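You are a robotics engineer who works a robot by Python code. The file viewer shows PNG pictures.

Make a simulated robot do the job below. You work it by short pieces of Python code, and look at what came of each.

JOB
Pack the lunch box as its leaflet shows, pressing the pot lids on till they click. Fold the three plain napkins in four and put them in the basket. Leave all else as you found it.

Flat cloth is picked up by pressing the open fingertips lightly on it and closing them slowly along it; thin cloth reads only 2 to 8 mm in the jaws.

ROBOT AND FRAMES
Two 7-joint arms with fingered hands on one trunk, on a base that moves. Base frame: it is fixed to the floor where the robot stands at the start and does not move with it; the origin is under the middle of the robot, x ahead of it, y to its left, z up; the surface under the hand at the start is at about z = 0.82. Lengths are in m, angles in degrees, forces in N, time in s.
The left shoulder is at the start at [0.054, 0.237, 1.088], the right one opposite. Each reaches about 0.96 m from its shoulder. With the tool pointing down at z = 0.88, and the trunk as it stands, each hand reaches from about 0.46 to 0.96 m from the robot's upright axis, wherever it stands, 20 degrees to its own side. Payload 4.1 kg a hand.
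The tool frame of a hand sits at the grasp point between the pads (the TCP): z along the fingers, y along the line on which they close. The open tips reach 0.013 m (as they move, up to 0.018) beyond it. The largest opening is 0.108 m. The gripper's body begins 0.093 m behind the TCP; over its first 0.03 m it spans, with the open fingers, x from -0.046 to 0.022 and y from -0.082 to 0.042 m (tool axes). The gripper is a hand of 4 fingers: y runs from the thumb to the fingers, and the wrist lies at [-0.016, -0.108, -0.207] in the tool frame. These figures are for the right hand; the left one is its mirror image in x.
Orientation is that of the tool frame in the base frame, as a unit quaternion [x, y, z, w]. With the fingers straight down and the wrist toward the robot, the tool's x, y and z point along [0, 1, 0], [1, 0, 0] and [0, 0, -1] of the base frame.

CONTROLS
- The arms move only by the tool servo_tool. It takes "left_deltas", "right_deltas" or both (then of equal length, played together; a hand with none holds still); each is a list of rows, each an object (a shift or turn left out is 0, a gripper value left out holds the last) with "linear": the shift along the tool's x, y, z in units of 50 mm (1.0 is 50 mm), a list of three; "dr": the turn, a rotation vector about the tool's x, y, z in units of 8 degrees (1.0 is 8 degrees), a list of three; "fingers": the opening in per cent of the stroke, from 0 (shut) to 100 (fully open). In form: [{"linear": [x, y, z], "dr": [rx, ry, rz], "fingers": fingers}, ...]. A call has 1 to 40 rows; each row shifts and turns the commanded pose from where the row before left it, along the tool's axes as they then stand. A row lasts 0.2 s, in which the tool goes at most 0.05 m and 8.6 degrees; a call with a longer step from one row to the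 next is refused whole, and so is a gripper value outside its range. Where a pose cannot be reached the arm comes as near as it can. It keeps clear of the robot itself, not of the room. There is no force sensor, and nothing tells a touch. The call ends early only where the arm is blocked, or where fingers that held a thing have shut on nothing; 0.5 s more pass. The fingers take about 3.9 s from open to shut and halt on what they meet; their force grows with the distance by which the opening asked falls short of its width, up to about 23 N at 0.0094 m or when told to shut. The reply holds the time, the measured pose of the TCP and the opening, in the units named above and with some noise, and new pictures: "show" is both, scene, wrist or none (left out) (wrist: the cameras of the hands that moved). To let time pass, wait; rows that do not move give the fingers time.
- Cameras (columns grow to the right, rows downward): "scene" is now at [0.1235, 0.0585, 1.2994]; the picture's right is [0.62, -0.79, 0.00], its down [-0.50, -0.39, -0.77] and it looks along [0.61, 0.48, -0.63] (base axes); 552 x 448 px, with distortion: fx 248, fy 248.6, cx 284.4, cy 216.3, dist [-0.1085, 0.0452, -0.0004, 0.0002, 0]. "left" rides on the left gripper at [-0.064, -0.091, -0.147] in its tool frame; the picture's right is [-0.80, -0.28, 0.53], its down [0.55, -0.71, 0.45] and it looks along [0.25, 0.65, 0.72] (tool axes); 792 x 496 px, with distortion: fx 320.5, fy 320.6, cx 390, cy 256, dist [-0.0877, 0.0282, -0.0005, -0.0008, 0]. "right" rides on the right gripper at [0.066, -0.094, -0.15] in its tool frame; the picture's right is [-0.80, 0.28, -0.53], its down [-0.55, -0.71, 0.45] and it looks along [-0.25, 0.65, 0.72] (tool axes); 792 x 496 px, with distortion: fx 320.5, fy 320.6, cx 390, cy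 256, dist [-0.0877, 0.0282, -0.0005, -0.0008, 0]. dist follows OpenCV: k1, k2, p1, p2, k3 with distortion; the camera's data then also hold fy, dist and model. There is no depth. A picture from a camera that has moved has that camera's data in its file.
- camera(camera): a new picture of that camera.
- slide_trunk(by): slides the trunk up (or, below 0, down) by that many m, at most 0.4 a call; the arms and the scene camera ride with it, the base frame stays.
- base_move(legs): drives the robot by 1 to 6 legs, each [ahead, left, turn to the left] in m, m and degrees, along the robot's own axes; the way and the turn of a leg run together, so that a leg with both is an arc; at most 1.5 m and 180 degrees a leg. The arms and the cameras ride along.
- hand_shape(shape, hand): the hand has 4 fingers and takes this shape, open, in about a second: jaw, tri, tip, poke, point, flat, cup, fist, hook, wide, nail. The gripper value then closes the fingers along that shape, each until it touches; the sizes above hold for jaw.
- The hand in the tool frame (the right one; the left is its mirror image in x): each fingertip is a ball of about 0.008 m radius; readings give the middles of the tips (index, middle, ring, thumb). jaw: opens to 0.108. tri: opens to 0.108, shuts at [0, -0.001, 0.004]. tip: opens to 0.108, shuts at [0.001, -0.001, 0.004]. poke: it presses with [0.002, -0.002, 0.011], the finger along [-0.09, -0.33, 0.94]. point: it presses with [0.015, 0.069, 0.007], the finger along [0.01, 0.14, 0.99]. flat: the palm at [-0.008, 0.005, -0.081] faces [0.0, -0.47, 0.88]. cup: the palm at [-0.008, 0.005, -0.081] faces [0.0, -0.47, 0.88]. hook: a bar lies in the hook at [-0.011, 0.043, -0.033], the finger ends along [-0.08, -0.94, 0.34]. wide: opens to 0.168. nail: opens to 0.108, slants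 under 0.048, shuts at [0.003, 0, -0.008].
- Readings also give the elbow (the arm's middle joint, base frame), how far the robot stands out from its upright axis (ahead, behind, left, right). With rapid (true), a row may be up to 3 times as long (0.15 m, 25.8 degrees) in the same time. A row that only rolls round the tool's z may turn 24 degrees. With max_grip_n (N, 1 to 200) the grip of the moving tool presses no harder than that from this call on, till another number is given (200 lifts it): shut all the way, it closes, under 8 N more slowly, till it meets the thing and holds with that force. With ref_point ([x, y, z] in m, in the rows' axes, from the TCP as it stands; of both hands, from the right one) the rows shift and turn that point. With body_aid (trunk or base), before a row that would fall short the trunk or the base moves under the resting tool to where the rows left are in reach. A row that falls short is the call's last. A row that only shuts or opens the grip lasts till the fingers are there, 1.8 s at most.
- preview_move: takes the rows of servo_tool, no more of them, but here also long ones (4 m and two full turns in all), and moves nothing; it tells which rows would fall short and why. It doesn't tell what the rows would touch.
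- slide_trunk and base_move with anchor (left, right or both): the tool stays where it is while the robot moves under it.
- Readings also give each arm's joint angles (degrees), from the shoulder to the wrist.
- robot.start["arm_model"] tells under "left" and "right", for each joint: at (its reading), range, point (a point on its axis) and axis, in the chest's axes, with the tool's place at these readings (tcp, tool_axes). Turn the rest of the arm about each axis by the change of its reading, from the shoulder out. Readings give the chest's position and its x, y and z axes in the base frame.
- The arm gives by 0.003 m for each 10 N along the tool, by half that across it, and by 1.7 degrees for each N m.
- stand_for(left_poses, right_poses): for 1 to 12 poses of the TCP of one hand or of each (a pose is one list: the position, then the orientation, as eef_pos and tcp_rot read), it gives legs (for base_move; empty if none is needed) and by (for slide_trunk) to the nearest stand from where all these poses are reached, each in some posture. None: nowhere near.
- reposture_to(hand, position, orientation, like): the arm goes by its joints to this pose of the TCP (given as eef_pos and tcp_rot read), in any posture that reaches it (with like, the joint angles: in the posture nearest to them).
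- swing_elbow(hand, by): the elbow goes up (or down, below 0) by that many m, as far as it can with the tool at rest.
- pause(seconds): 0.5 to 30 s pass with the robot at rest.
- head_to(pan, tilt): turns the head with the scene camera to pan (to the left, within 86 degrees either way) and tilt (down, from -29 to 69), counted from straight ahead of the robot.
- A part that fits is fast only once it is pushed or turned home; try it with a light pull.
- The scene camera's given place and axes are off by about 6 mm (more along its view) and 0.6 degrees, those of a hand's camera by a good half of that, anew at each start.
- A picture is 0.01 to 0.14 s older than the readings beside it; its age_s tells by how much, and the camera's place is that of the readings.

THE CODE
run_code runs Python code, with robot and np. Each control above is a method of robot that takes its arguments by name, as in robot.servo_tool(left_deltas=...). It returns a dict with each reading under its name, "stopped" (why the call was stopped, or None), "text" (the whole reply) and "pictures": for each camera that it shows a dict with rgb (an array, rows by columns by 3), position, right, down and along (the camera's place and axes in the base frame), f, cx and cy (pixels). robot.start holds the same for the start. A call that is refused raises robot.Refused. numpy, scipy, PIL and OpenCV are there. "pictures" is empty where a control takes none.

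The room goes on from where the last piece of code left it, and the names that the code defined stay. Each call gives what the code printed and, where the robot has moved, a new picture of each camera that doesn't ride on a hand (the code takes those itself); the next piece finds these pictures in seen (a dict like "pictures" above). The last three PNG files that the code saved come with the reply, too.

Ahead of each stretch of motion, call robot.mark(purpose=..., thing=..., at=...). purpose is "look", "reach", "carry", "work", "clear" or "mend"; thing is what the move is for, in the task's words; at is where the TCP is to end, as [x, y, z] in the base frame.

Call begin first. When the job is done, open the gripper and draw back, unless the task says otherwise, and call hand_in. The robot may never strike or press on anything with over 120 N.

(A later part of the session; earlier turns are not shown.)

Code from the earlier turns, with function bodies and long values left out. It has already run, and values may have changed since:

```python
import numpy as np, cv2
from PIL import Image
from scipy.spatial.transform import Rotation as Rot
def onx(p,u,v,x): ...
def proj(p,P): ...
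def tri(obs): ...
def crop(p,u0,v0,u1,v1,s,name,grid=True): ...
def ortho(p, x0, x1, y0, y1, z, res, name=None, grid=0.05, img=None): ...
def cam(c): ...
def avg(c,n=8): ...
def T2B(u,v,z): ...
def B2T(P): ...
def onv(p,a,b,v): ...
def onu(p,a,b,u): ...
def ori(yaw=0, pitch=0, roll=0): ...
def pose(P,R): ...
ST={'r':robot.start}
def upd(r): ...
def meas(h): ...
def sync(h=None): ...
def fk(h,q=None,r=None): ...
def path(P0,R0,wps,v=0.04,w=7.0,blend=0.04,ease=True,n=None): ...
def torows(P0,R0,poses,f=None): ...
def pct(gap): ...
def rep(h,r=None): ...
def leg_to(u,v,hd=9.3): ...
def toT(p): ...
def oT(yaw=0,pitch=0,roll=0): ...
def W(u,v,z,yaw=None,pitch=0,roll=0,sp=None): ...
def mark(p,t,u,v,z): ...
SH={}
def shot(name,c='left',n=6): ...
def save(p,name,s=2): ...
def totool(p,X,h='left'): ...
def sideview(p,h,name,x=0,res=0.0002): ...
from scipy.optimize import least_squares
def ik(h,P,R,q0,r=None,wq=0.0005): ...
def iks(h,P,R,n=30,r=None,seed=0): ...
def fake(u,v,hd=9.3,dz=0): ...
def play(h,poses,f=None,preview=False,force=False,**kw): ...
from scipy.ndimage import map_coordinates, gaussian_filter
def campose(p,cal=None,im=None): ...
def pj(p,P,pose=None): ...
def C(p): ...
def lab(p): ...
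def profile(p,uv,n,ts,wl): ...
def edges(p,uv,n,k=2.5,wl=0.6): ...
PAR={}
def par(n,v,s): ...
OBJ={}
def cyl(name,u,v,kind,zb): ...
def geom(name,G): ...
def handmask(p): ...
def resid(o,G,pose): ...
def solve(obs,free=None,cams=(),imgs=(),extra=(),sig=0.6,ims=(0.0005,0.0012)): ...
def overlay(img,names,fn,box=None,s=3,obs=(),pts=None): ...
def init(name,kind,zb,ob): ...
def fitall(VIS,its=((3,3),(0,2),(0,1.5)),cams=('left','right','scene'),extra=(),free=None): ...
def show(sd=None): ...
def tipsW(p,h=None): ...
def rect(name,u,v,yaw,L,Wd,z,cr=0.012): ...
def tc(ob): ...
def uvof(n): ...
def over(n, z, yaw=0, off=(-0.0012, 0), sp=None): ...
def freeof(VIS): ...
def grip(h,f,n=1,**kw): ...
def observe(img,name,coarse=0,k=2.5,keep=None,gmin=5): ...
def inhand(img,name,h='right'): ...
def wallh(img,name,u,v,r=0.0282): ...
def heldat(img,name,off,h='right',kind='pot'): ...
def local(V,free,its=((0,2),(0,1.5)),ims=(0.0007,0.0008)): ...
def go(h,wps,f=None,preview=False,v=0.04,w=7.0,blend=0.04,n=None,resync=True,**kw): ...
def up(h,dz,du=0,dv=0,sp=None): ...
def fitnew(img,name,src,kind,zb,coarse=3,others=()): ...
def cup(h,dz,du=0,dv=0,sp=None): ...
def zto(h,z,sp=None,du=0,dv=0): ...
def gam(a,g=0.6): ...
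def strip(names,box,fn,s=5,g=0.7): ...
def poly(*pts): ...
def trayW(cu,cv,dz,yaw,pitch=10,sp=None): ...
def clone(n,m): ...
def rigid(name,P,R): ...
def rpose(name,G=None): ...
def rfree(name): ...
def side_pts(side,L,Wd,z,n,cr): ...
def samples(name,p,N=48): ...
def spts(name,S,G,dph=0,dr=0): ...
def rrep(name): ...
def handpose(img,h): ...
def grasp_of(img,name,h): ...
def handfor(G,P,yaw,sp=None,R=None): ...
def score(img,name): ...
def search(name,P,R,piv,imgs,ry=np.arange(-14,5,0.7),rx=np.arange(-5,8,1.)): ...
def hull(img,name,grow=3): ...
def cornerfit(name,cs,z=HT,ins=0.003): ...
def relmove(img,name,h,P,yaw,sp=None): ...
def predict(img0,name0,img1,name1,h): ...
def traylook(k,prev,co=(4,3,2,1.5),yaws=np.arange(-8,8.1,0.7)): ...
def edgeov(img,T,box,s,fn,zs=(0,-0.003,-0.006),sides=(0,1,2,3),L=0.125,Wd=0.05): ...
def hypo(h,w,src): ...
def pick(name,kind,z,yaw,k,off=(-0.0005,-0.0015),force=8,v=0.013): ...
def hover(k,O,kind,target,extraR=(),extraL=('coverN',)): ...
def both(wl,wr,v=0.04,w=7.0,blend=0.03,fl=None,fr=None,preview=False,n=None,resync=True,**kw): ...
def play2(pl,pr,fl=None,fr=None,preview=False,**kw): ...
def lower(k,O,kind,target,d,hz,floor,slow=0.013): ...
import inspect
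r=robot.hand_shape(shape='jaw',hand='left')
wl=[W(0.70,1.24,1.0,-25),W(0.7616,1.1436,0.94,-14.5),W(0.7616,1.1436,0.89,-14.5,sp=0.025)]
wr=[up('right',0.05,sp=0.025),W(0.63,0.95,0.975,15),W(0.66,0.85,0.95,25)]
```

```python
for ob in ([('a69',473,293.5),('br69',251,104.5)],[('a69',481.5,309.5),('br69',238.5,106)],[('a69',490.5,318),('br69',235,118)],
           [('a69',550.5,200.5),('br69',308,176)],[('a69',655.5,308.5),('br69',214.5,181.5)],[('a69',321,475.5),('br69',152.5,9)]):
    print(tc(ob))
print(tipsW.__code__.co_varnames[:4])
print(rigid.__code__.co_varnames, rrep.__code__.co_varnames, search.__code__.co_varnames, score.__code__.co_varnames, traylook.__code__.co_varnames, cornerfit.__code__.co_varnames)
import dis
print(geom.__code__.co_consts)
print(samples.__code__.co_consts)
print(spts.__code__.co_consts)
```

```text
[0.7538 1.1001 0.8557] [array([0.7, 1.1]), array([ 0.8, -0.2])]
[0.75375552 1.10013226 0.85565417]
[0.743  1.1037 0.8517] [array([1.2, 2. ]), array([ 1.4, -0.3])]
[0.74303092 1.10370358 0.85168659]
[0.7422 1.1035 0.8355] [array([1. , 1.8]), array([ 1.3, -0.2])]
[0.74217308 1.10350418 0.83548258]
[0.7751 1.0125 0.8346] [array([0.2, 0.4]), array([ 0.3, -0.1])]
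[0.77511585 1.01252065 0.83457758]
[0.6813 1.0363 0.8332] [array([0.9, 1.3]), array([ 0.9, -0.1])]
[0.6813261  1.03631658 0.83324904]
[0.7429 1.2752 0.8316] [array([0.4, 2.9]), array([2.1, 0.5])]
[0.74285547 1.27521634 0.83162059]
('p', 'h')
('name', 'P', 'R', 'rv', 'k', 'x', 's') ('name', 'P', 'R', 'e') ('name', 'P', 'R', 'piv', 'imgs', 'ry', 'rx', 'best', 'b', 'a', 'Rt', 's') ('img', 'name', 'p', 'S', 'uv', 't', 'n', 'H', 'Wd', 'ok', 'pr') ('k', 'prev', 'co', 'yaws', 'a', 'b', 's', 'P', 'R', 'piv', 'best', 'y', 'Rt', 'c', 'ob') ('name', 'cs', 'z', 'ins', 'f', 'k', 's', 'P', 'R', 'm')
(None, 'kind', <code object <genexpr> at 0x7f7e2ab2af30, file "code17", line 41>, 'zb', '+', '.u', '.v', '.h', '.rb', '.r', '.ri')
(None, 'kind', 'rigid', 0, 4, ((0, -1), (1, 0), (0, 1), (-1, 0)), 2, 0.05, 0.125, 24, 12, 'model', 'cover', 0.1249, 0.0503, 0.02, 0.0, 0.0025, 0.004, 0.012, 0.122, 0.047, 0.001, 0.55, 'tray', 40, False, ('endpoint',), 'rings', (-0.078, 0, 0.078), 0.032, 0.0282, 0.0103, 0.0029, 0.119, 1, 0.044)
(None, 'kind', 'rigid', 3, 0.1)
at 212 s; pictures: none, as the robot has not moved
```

```python
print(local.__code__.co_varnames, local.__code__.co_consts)
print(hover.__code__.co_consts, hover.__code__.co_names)
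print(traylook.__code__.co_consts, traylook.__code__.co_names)
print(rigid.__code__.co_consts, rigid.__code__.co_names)
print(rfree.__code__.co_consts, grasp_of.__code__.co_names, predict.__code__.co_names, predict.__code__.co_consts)
import dis; dis.dis(samples)
```

```text
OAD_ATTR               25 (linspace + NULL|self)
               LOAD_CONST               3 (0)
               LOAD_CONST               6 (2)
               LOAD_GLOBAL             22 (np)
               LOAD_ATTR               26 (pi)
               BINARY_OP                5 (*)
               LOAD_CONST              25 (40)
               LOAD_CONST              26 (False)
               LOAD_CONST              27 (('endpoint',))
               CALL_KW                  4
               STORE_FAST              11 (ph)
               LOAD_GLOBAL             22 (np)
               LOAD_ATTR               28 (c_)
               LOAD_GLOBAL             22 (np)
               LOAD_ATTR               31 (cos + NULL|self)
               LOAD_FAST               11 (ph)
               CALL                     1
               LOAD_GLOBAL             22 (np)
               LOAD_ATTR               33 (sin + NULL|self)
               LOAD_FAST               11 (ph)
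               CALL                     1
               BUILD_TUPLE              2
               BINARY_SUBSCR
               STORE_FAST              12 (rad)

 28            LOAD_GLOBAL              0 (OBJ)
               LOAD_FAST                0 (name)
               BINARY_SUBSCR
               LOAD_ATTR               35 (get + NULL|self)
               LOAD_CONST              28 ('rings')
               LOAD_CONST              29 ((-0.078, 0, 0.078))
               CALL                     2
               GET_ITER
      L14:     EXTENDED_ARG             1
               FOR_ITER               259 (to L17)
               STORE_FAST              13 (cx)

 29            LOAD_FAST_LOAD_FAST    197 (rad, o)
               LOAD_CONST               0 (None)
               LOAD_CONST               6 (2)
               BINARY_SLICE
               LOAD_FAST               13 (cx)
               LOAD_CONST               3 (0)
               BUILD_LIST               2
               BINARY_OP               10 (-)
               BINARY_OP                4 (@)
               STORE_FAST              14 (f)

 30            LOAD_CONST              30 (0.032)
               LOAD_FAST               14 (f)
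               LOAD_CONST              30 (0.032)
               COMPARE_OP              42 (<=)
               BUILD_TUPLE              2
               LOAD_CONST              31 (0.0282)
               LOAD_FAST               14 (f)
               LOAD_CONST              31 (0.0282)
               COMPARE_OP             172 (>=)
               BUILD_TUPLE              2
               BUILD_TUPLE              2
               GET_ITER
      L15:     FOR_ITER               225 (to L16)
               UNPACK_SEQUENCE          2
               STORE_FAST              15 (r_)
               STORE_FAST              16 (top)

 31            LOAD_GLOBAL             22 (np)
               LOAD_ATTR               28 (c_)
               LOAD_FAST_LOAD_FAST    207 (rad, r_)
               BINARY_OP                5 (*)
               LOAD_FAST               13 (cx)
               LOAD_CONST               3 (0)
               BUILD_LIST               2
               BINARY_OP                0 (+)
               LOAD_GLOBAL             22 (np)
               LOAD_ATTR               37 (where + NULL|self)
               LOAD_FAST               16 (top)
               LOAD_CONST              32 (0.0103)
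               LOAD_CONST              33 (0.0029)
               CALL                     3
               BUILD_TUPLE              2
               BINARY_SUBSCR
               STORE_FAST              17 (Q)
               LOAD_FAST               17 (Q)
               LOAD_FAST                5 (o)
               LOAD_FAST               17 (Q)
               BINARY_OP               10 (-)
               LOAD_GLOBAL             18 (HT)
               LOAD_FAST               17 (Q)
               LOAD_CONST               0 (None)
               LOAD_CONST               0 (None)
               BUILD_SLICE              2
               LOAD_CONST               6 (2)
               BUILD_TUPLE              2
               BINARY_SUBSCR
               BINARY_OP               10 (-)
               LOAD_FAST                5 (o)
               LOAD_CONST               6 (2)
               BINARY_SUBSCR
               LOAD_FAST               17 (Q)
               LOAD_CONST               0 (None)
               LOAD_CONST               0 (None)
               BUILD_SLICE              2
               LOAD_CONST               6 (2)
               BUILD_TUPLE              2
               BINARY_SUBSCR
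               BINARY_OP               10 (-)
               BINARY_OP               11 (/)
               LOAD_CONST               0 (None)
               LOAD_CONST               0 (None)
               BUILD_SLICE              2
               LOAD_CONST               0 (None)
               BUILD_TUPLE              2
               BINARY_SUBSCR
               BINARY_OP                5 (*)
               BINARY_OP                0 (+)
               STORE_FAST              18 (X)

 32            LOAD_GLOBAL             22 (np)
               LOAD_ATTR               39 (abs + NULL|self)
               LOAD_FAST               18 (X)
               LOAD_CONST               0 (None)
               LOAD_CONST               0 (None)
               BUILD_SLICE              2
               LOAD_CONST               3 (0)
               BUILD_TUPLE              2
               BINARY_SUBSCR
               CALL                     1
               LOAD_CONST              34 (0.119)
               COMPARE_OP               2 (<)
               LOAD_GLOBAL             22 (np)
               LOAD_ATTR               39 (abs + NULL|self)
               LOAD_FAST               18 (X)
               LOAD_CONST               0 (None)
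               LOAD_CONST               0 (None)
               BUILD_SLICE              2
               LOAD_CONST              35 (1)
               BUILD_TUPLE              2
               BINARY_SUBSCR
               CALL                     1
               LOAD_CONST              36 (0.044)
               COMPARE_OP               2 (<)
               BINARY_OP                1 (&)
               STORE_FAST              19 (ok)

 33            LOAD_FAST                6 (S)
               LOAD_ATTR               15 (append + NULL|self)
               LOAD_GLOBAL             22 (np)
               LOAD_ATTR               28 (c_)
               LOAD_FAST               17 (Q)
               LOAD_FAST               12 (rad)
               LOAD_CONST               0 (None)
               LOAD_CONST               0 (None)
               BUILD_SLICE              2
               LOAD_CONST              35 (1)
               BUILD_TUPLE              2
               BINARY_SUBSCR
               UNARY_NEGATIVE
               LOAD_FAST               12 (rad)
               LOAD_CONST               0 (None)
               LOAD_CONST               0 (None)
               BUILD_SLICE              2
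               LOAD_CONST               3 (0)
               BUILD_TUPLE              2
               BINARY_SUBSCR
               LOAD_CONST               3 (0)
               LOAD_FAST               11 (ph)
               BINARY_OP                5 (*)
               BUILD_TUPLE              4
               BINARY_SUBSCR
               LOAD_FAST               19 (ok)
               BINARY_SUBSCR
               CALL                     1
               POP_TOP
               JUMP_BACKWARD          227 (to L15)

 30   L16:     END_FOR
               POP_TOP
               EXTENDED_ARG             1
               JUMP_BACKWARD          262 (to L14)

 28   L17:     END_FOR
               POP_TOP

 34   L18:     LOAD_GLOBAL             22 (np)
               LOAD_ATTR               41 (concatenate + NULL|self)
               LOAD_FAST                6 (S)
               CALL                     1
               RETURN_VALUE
at 212 s; pictures: none, as the robot has not moved
```

```python
def PJ(n,P):
    return np.asarray(pj(SH[n],np.atleast_2d(P)))[:,:2]
print(PJ('a69',[[0.7751,1.0125,0.8346]]),PJ('br69',[[0.7751,1.0125,0.8346]]))
def rectpts(L,Wd,n=(28,12),m=0.008):
    S=[]
    for s in (-1,1):
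        x=np.linspace(-L+m,L-m,n[0]); S.append(np.c_[x,0*x+s*Wd,0*x, 0*x,0*x+s,0*x])
        y=np.linspace(-Wd+m,Wd-m,n[1]); S.append(np.c_[0*y+s*L,y,0*y, 0*y+s,0*y,0*y])
    return np.concatenate(S)
def xpose(x): return np.array(x[:3]), Rot.from_euler('ZYX',x[3:6],degrees=True)
def tealness(rgb):
    a=rgb.astype(float)+4; return gaussian_filter((a[...,1]+a[...,2])/(a.sum(-1)+a[...,0]),0.5)
def coverobs(n,x,rng=6,thick=0.0025):
    S=rectpts(0.1249,0.0503); P,R=xpose(x); cp=C(n)['position']
    S=S.copy(); facing=np.einsum('ij,ij->i',R.apply(S[:,3:]),cp-(P+R.apply(S[:,:3])))>0
    S[facing,2]-=thick
    X=P+R.apply(S[:,:3]); tg=R.apply(np.cross([0,0,1.],S[:,3:]))
    uv=PJ(n,X); t=PJ(n,X+0.001*tg)-uv; t/=np.linalg.norm(t,axis=1)[:,None]; nn=np.c_[t[:,1],-t[:,0]]
    cc=PJ(n,P)[0]; nn*=np.sign(np.einsum('ij,ij->i',nn,uv-cc))[:,None]
    T=tealness(SH[n]['rgb']); H,Wd=T.shape; out=[]
    s=np.arange(-rng-2,rng+2.01,0.25)
    for i in range(len(S)):
        q=uv[i]+s[:,None]*nn[i]
        if q[:,0].min()<2 or q[:,0].max()>Wd-3 or q[:,1].min()<2 or q[:,1].max()>H-3: continue
        pr=map_coordinates(T,[q[:,1],q[:,0]],order=1); a,b=pr[:4].mean(),pr[-4:].mean()
        if a<0.62 or b>0.5: continue
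        rgbq=np.stack([map_coordinates(SH[n]['rgb'][...,c].astype(float),[q[:,1],q[:,0]],order=1) for c in range(3)],1)
        o=rgbq[-4:].mean(0)
        if o[0]<1.25*o[2] : continue   # grey = hand
        dcol=o-rgbq[:4].mean(0); w=(rgbq-rgbq[:4].mean(0))@dcol/(dcol@dcol)
        g=np.gradient(gaussian_filter(w,2)); j=np.argmax(g)
        if abs(s[j])>rng: continue
        out.append((S[i,:3],uv[i]+s[j]*nn[i],nn[i]))
    return out
def fitpose(imgs,x0,obsf,sig=(0.01,0.01,0.01,5,5,5),rngs=(7,4,2.5),show=True):
    x=np.array(x0,float); x0=x.copy(); sig=np.array(sig)
    for rg in rngs:
        O={n:obsf(n,x,rg) for n in imgs}
        def res(x):
            P,R=xpose(x); r=[(x-x0)/sig]
            for n,o in O.items():
                if not o: continue
                S=np.array([a[0] for a in o]); q=np.array([a[1] for a in o]); nn=np.array([a[2] for a in o])
                r.append(np.einsum('ij,ij->i',PJ(n,P+R.apply(S))-q,nn)/0.7)
            return np.concatenate(r)
        s=least_squares(res,x,loss='soft_l1',x_scale=sig); x=s.x
    if show: print(np.round(x,4),{n:len(o) for n,o in O.items()},'rms',np.round(np.sqrt(np.mean(s.fun[6:]**2))*0.7,2))
    return x,O
def drawfit(n,x,O,fn,L=0.1249,Wd=0.0503,s=2,extra=()):
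    im=cv2.resize(SH[n]['rgb'],None,fx=s,fy=s,interpolation=cv2.INTER_CUBIC).copy()
    for xx,col in [(x,(255,0,255))]+[(e,(255,255,0)) for e in extra]:
        P,R=xpose(xx)
        for q in PJ(n,P+R.apply(rectpts(L,Wd,(50,20),0.002)[:,:3])): cv2.circle(im,tuple(int(round((c+0.5)*s-0.5)) for c in q),1,col,-1)
    for a in (O or {}).get(n,[]): cv2.circle(im,tuple(int(round((c+0.5)*s-0.5)) for c in a[1]),2,(0,255,255),1)
    Image.fromarray(im).save(fn)
x0=[0.7605,1.1436,0.833,75.5,0,0]
for ims_ in (['a69'],['br69'],['a69','br69']):
    xc,O=fitpose(ims_,x0,coverobs,sig=(0.01,0.01,0.0005,5,0.2,0.2))
drawfit('a69',xc,O,'s1.png')
```

```text
[[550.77807974 200.82596935]] [[308.26837662 175.89971329]]
[ 0.762   1.1428  0.8307 75.563  -0.2099  0.746 ] {'a69': 70} rms 0.28
[7.61600e-01 1.14870e+00 8.28600e-01 7.60443e+01 2.67000e-02 4.35000e-01] {'br69': 56} rms 0.37
[ 0.7619  1.1422  0.8299 75.7338 -0.9617  0.2325] {'a69': 70, 'br69': 45} rms 1.05
at 212 s; pictures: s1.png
```

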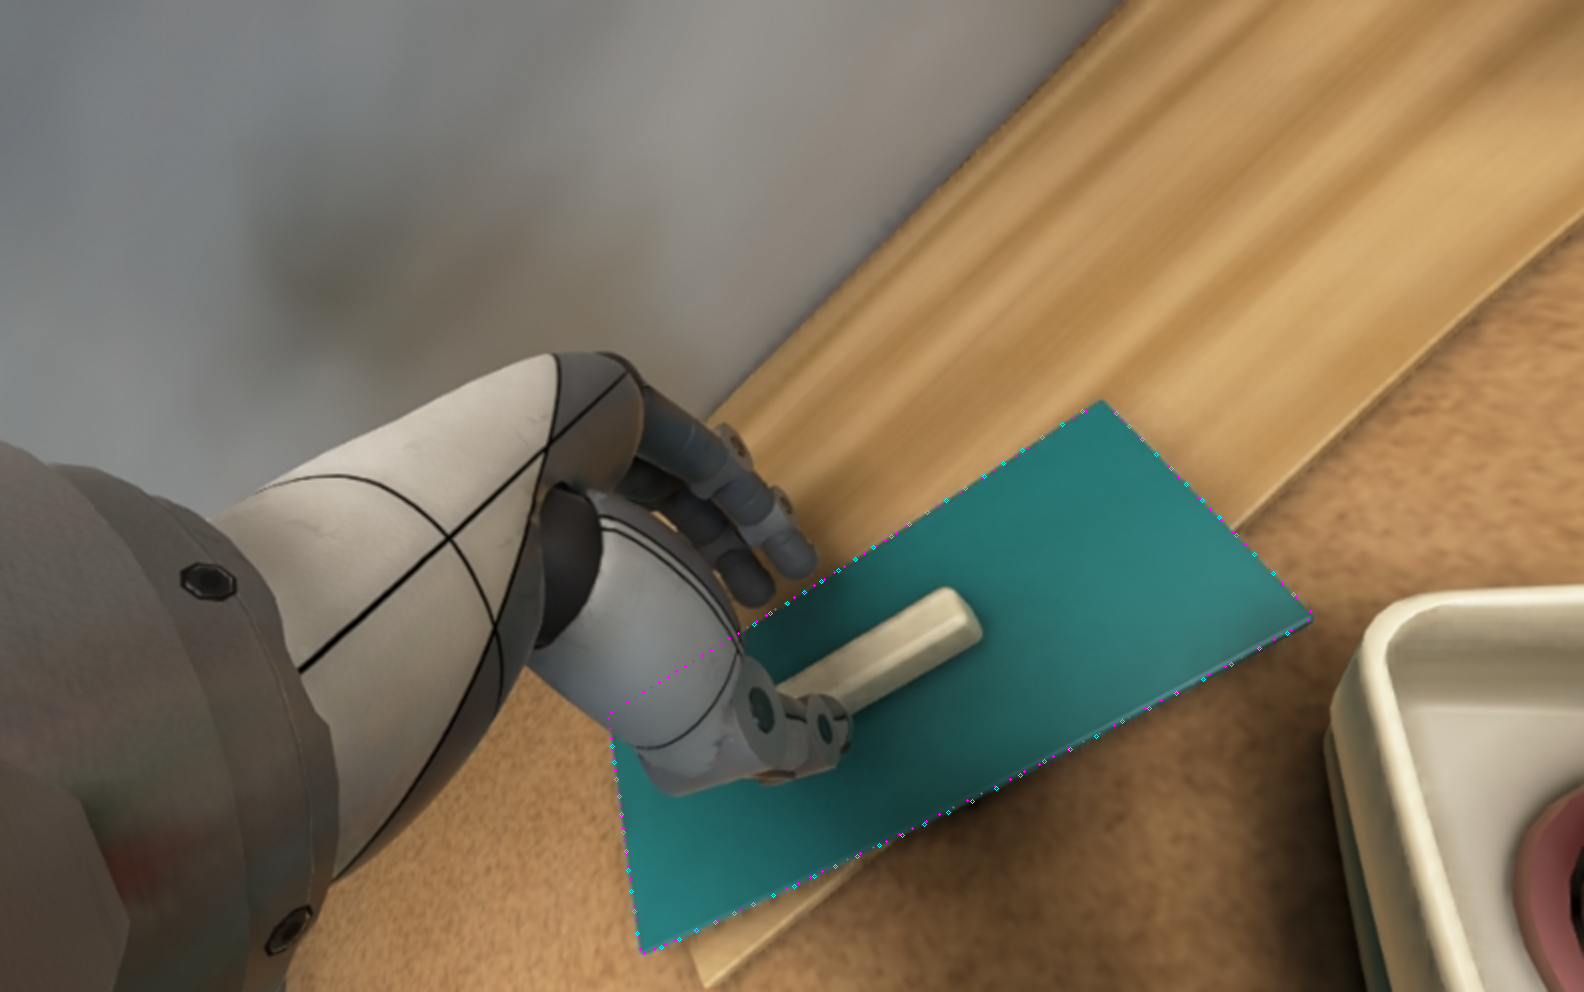

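```python
mark('reach','lunch box cover',0.762,1.143,0.851)
go('left',[W(0.762,1.143,0.8512,-14.45)],v=0.015)
grip('left',0,max_grip_n=10)
shot('a70','left'); shot('br70','right')
xc,O=fitpose(['a70'],xc,coverobs,sig=(0.01,0.01,0.005,5,2,2))
drawfit('a70',xc,O,'s1.png'); crop(SH['br70'],150,0,330,190,5,'s2.png')
```

```text
left t 212.8 T [0.7621 1.1425 0.8518] err mm [ 0.1 -0.5  0.6] rot err [-0.3 -0.3  0.2] gap 0.0392 q [70.4, 63.6, -73.2, 105.6, 62.5, -51.1, 42.8] elbow [0.36 1.36 1.08] stopped None
left t 214.9 T [0.7621 1.1429 0.8518] err mm [ 0.1 -0.1  0.6] rot err [-0.2  0.   0.2] gap 0.0109 q [70.5, 63.6, -73.2, 105.5, 62.9, -51.2, 42.5] elbow [0.36 1.36 1.09] stopped None
[[-0.0085, 0.0111, 0.0035], [0.0094, 0.0119, 0.0035], [0.0266, 0.0123, 0.001], [-0.0006, -0.0156, 0.003]]
[ 0.7622  1.1425  0.8312 75.7113 -0.38    0.7418] {'a70': 66} rms 0.42
at 215 s; pictures: scene, s1.png, s2.png
```

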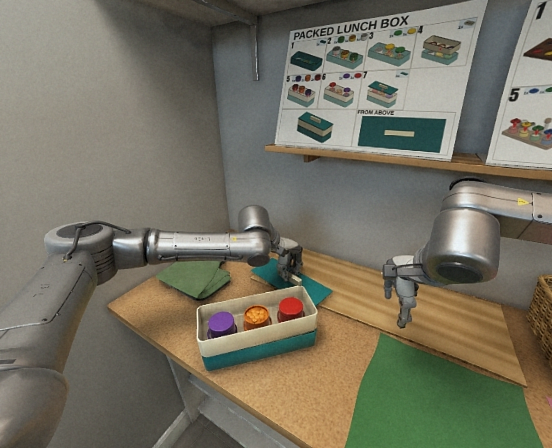

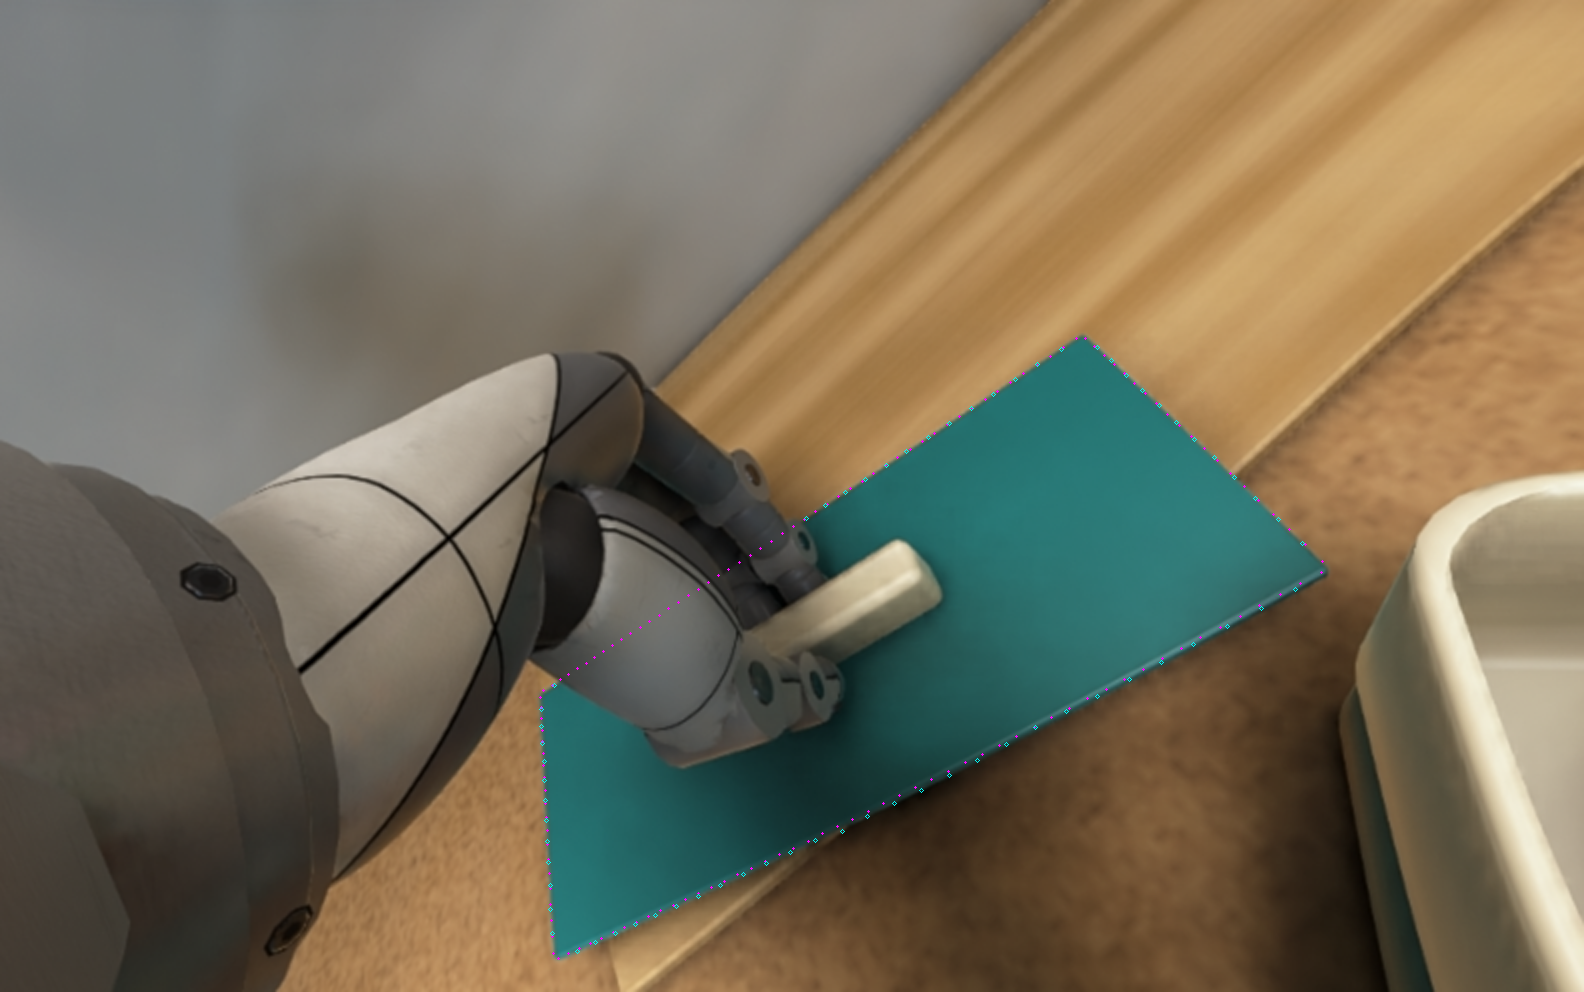

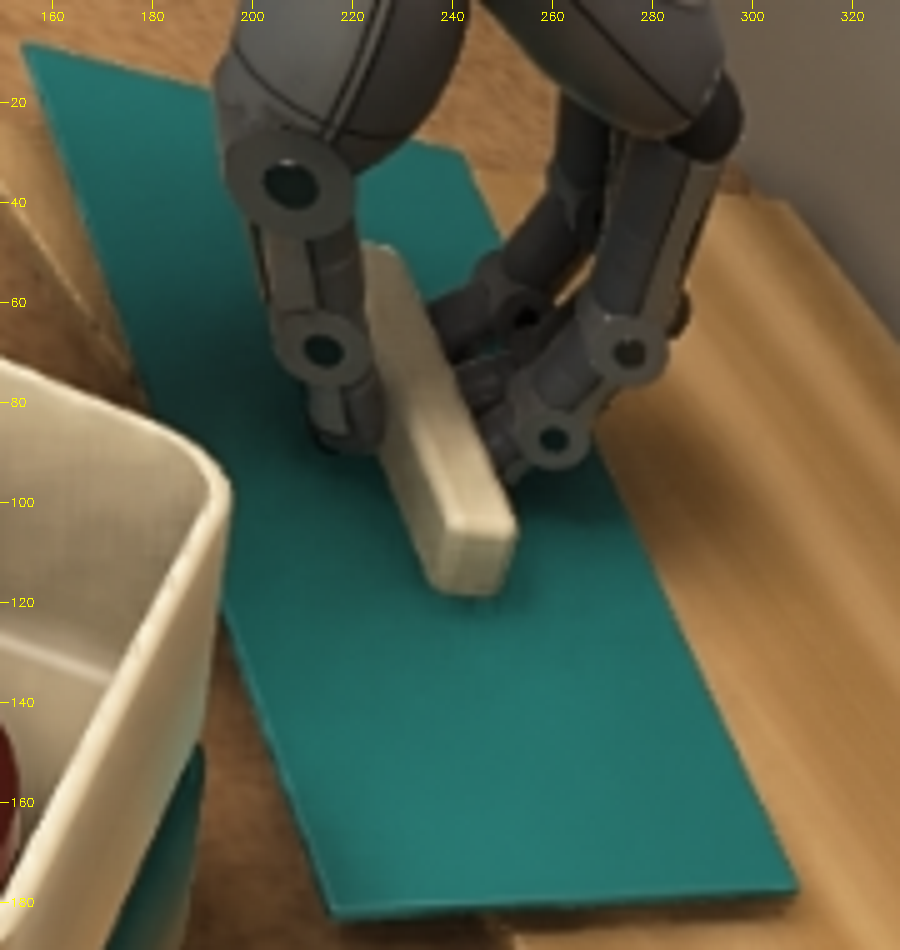

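```python
mark('carry','lunch box cover',0.544,1.1052,0.958)
wps=[up('left',0.02,sp=0.015),W(0.762,1.143,0.965,-14.5),W(0.65,1.135,0.98,-75),W(0.544,1.1052,0.975,-134.5),W(0.544,1.1052,0.958,-134.5,sp=0.015)]
go('left',wps,blend=0.025)
shot('a71','left'); shot('br71','right'); shot('s71','scene')
save(SH['a71'],'s1.png'); save(SH['br71'],'s2.png')
print(ST['r']['left_fingertips'])
```

```text
left t 220.1 T [0.5431 1.1049 0.9573] err mm [-0.9 -0.3 -0.7] rot err [0.1 0.1 0.2] gap 0.0092 q [73.7, 66.9, -51.2, 110.3, 135.1, -97.3, -77.2] elbow [0.35 1.37 1.12] stopped None
[[-0.0089, 0.0103, 0.0055], [0.0099, 0.0124, 0.0041], [0.0268, 0.0114, -0.0001], [-0.0006, -0.0156, 0.003]]
at 220 s; pictures: scene, s1.png, s2.png
```

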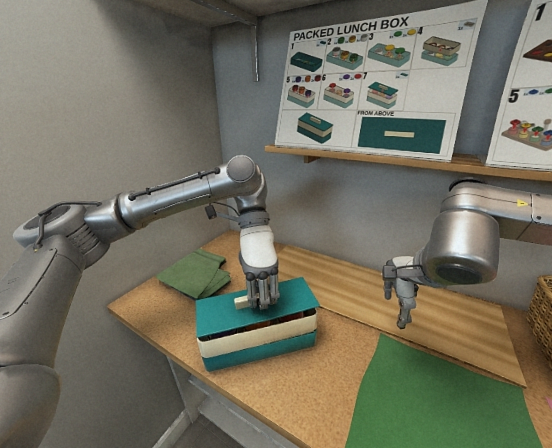

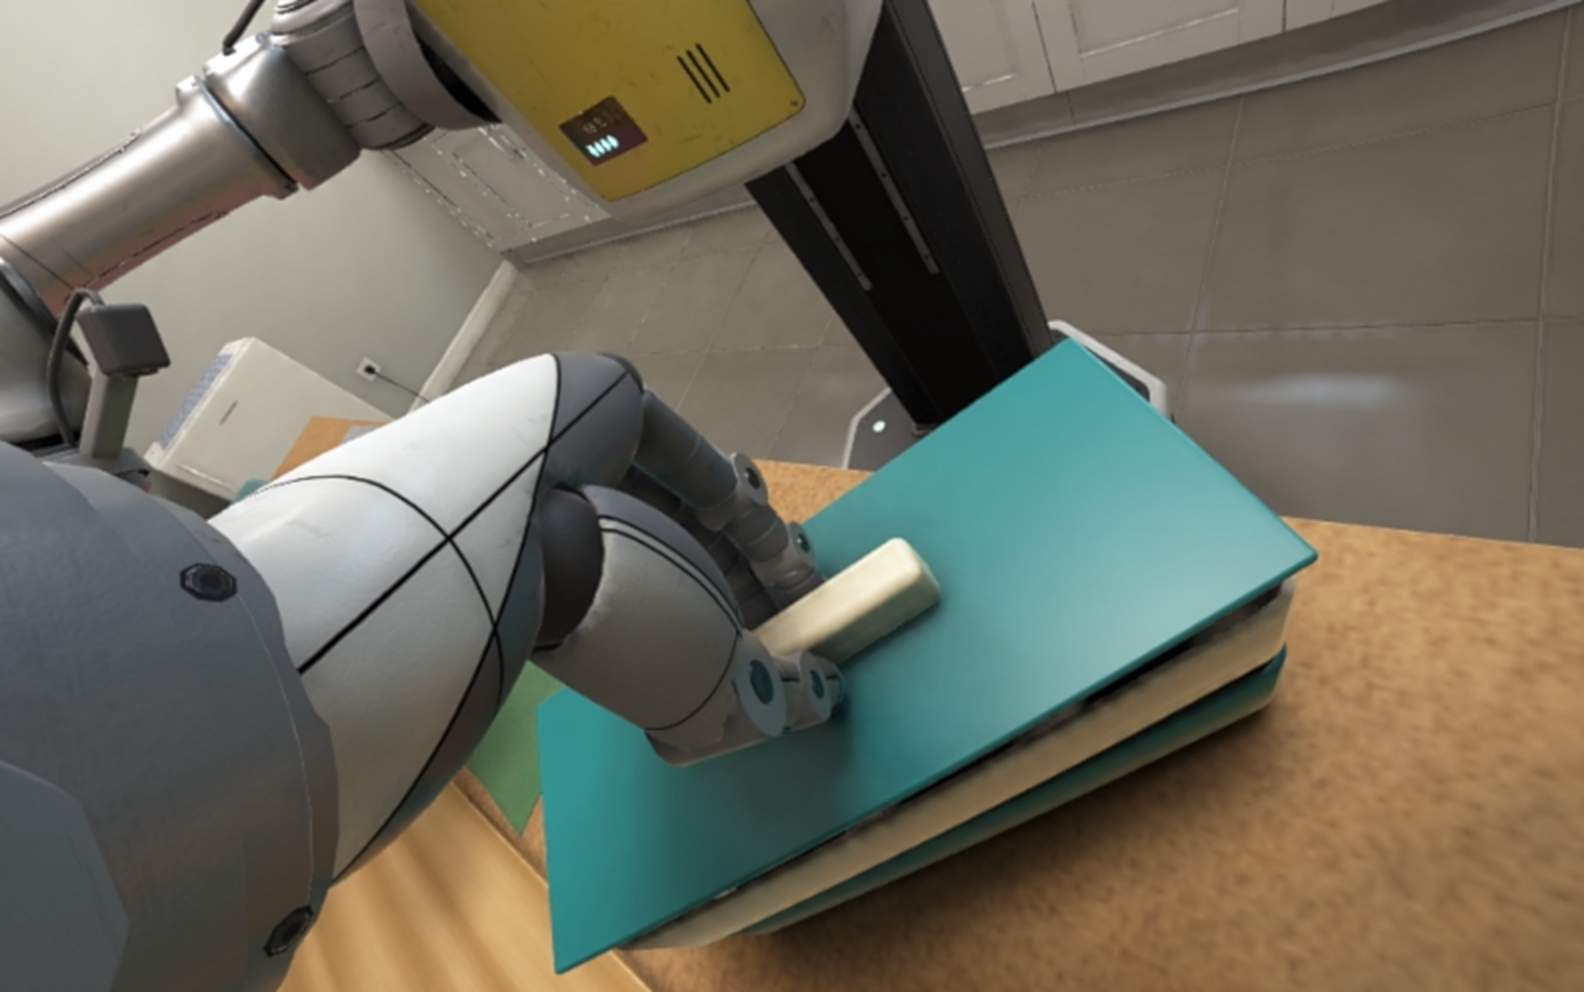

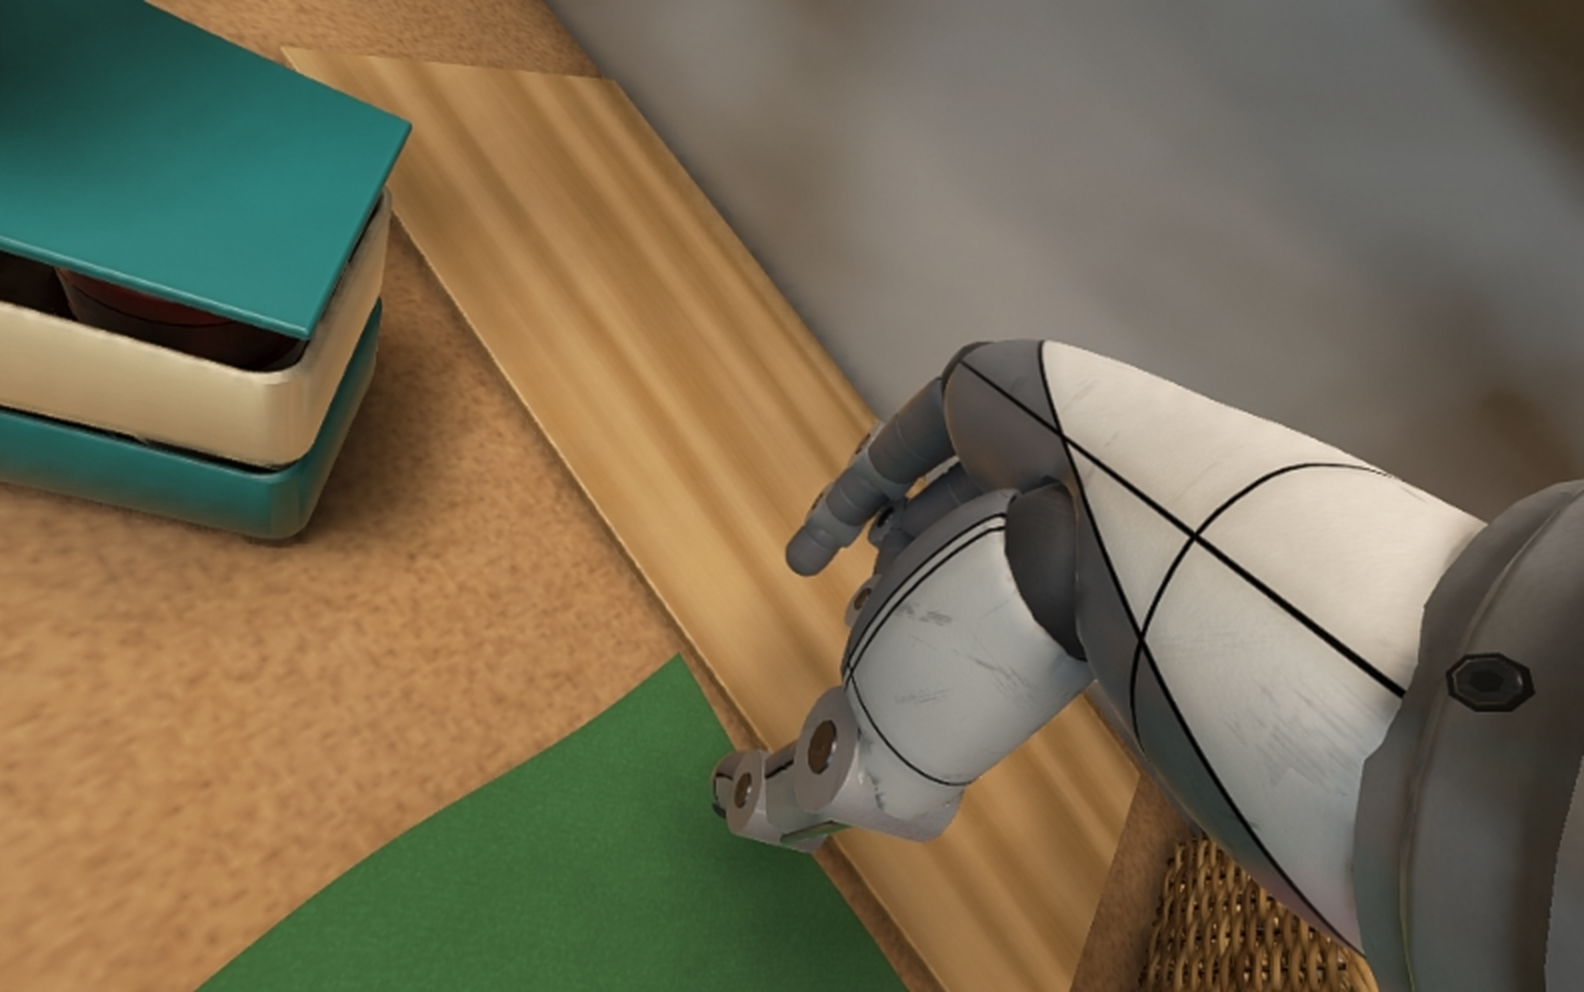

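```python
HANDPOLY=np.array([[0,200],[110,245],[270,168],[325,172],[415,270],[430,360],[380,395],[320,390],[262,335],[170,450],[150,496],[0,496]],np.float32)
def coverobs(n,x,rng=6,thick=0.0025):
    S=rectpts(0.1249,0.0503); P,R=xpose(x); cp=C(n)['position']
    S=S.copy(); facing=np.einsum('ij,ij->i',R.apply(S[:,3:]),cp-(P+R.apply(S[:,:3])))>0
    S[facing,2]-=thick
    X=P+R.apply(S[:,:3]); tg=R.apply(np.cross([0,0,1.],S[:,3:]))
    uv=PJ(n,X); t=PJ(n,X+0.001*tg)-uv; t/=np.linalg.norm(t,axis=1)[:,None]; nn=np.c_[t[:,1],-t[:,0]]
    cc=PJ(n,P)[0]; nn*=np.sign(np.einsum('ij,ij->i',nn,uv-cc))[:,None]
    T=tealness(SH[n]['rgb']); H,Wd=T.shape; out=[]; F=SH[n]['rgb'].astype(float)
    s=np.arange(-rng-2,rng+2.01,0.25)
    for i in range(len(S)):
        q=uv[i]+s[:,None]*nn[i]
        if q[:,0].min()<2 or q[:,0].max()>Wd-3 or q[:,1].min()<2 or q[:,1].max()>H-3: continue
        if n[0]=='a' and cv2.pointPolygonTest(HANDPOLY,(float(uv[i,0]),float(uv[i,1])),True)>-3: continue
        pr=map_coordinates(T,[q[:,1],q[:,0]],order=1); a,b=pr[:4].mean(),pr[-4:].mean()
        if a<0.58 or b>0.53: continue
        rgbq=np.stack([map_coordinates(F[...,c],[q[:,1],q[:,0]],order=1) for c in range(3)],1)
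        o=rgbq[-4:].mean(0)
        dcol=o-rgbq[:4].mean(0); w=(rgbq-rgbq[:4].mean(0))@dcol/(dcol@dcol)
        g=np.gradient(gaussian_filter(w,2)); j=np.argmax(g)
        if abs(s[j])>rng: continue
        out.append((S[i,:3],uv[i]+s[j]*nn[i],nn[i]))
    return out
x0=[0.543,1.105,0.937,-44.4,0,0]
res_={}
for n in ('a71','br71','s71'):
    res_[n],O=fitpose([n],x0,coverobs,sig=(0.01,0.01,0.003,5,3,3),rngs=(14,7,4,2.5) if n!='s71' else (5,3,2))
    drawfit(n,res_[n],O,n+'.png',s=2 if n!='s71' else 3,extra=[[0.544,1.1052,0.917,-44.4,0,0]])
xall,O=fitpose(['a71','br71','s71'],res_['a71'],coverobs,sig=(0.01,0.01,0.003,5,3,3),rngs=(5,3))
```

```text
[  0.5439   1.1048   0.9365 -40.9018  -1.6917   1.2507] {'a71': 40} rms 1.03
[  0.5468   1.1077   0.9377 -42.2921  -1.3699  -1.1709] {'br71': 25} rms 1.06
[  0.5414   1.1008   0.9374 -42.174   -0.4065   7.5071] {'s71': 45} rms 0.44
[  0.5443   1.105    0.9371 -41.1097  -1.3435   1.3209] {'a71': 44, 'br71': 21, 's71': 62} rms 1.3
at 220 s; pictures: a71.png, br71.png, s71.png
```

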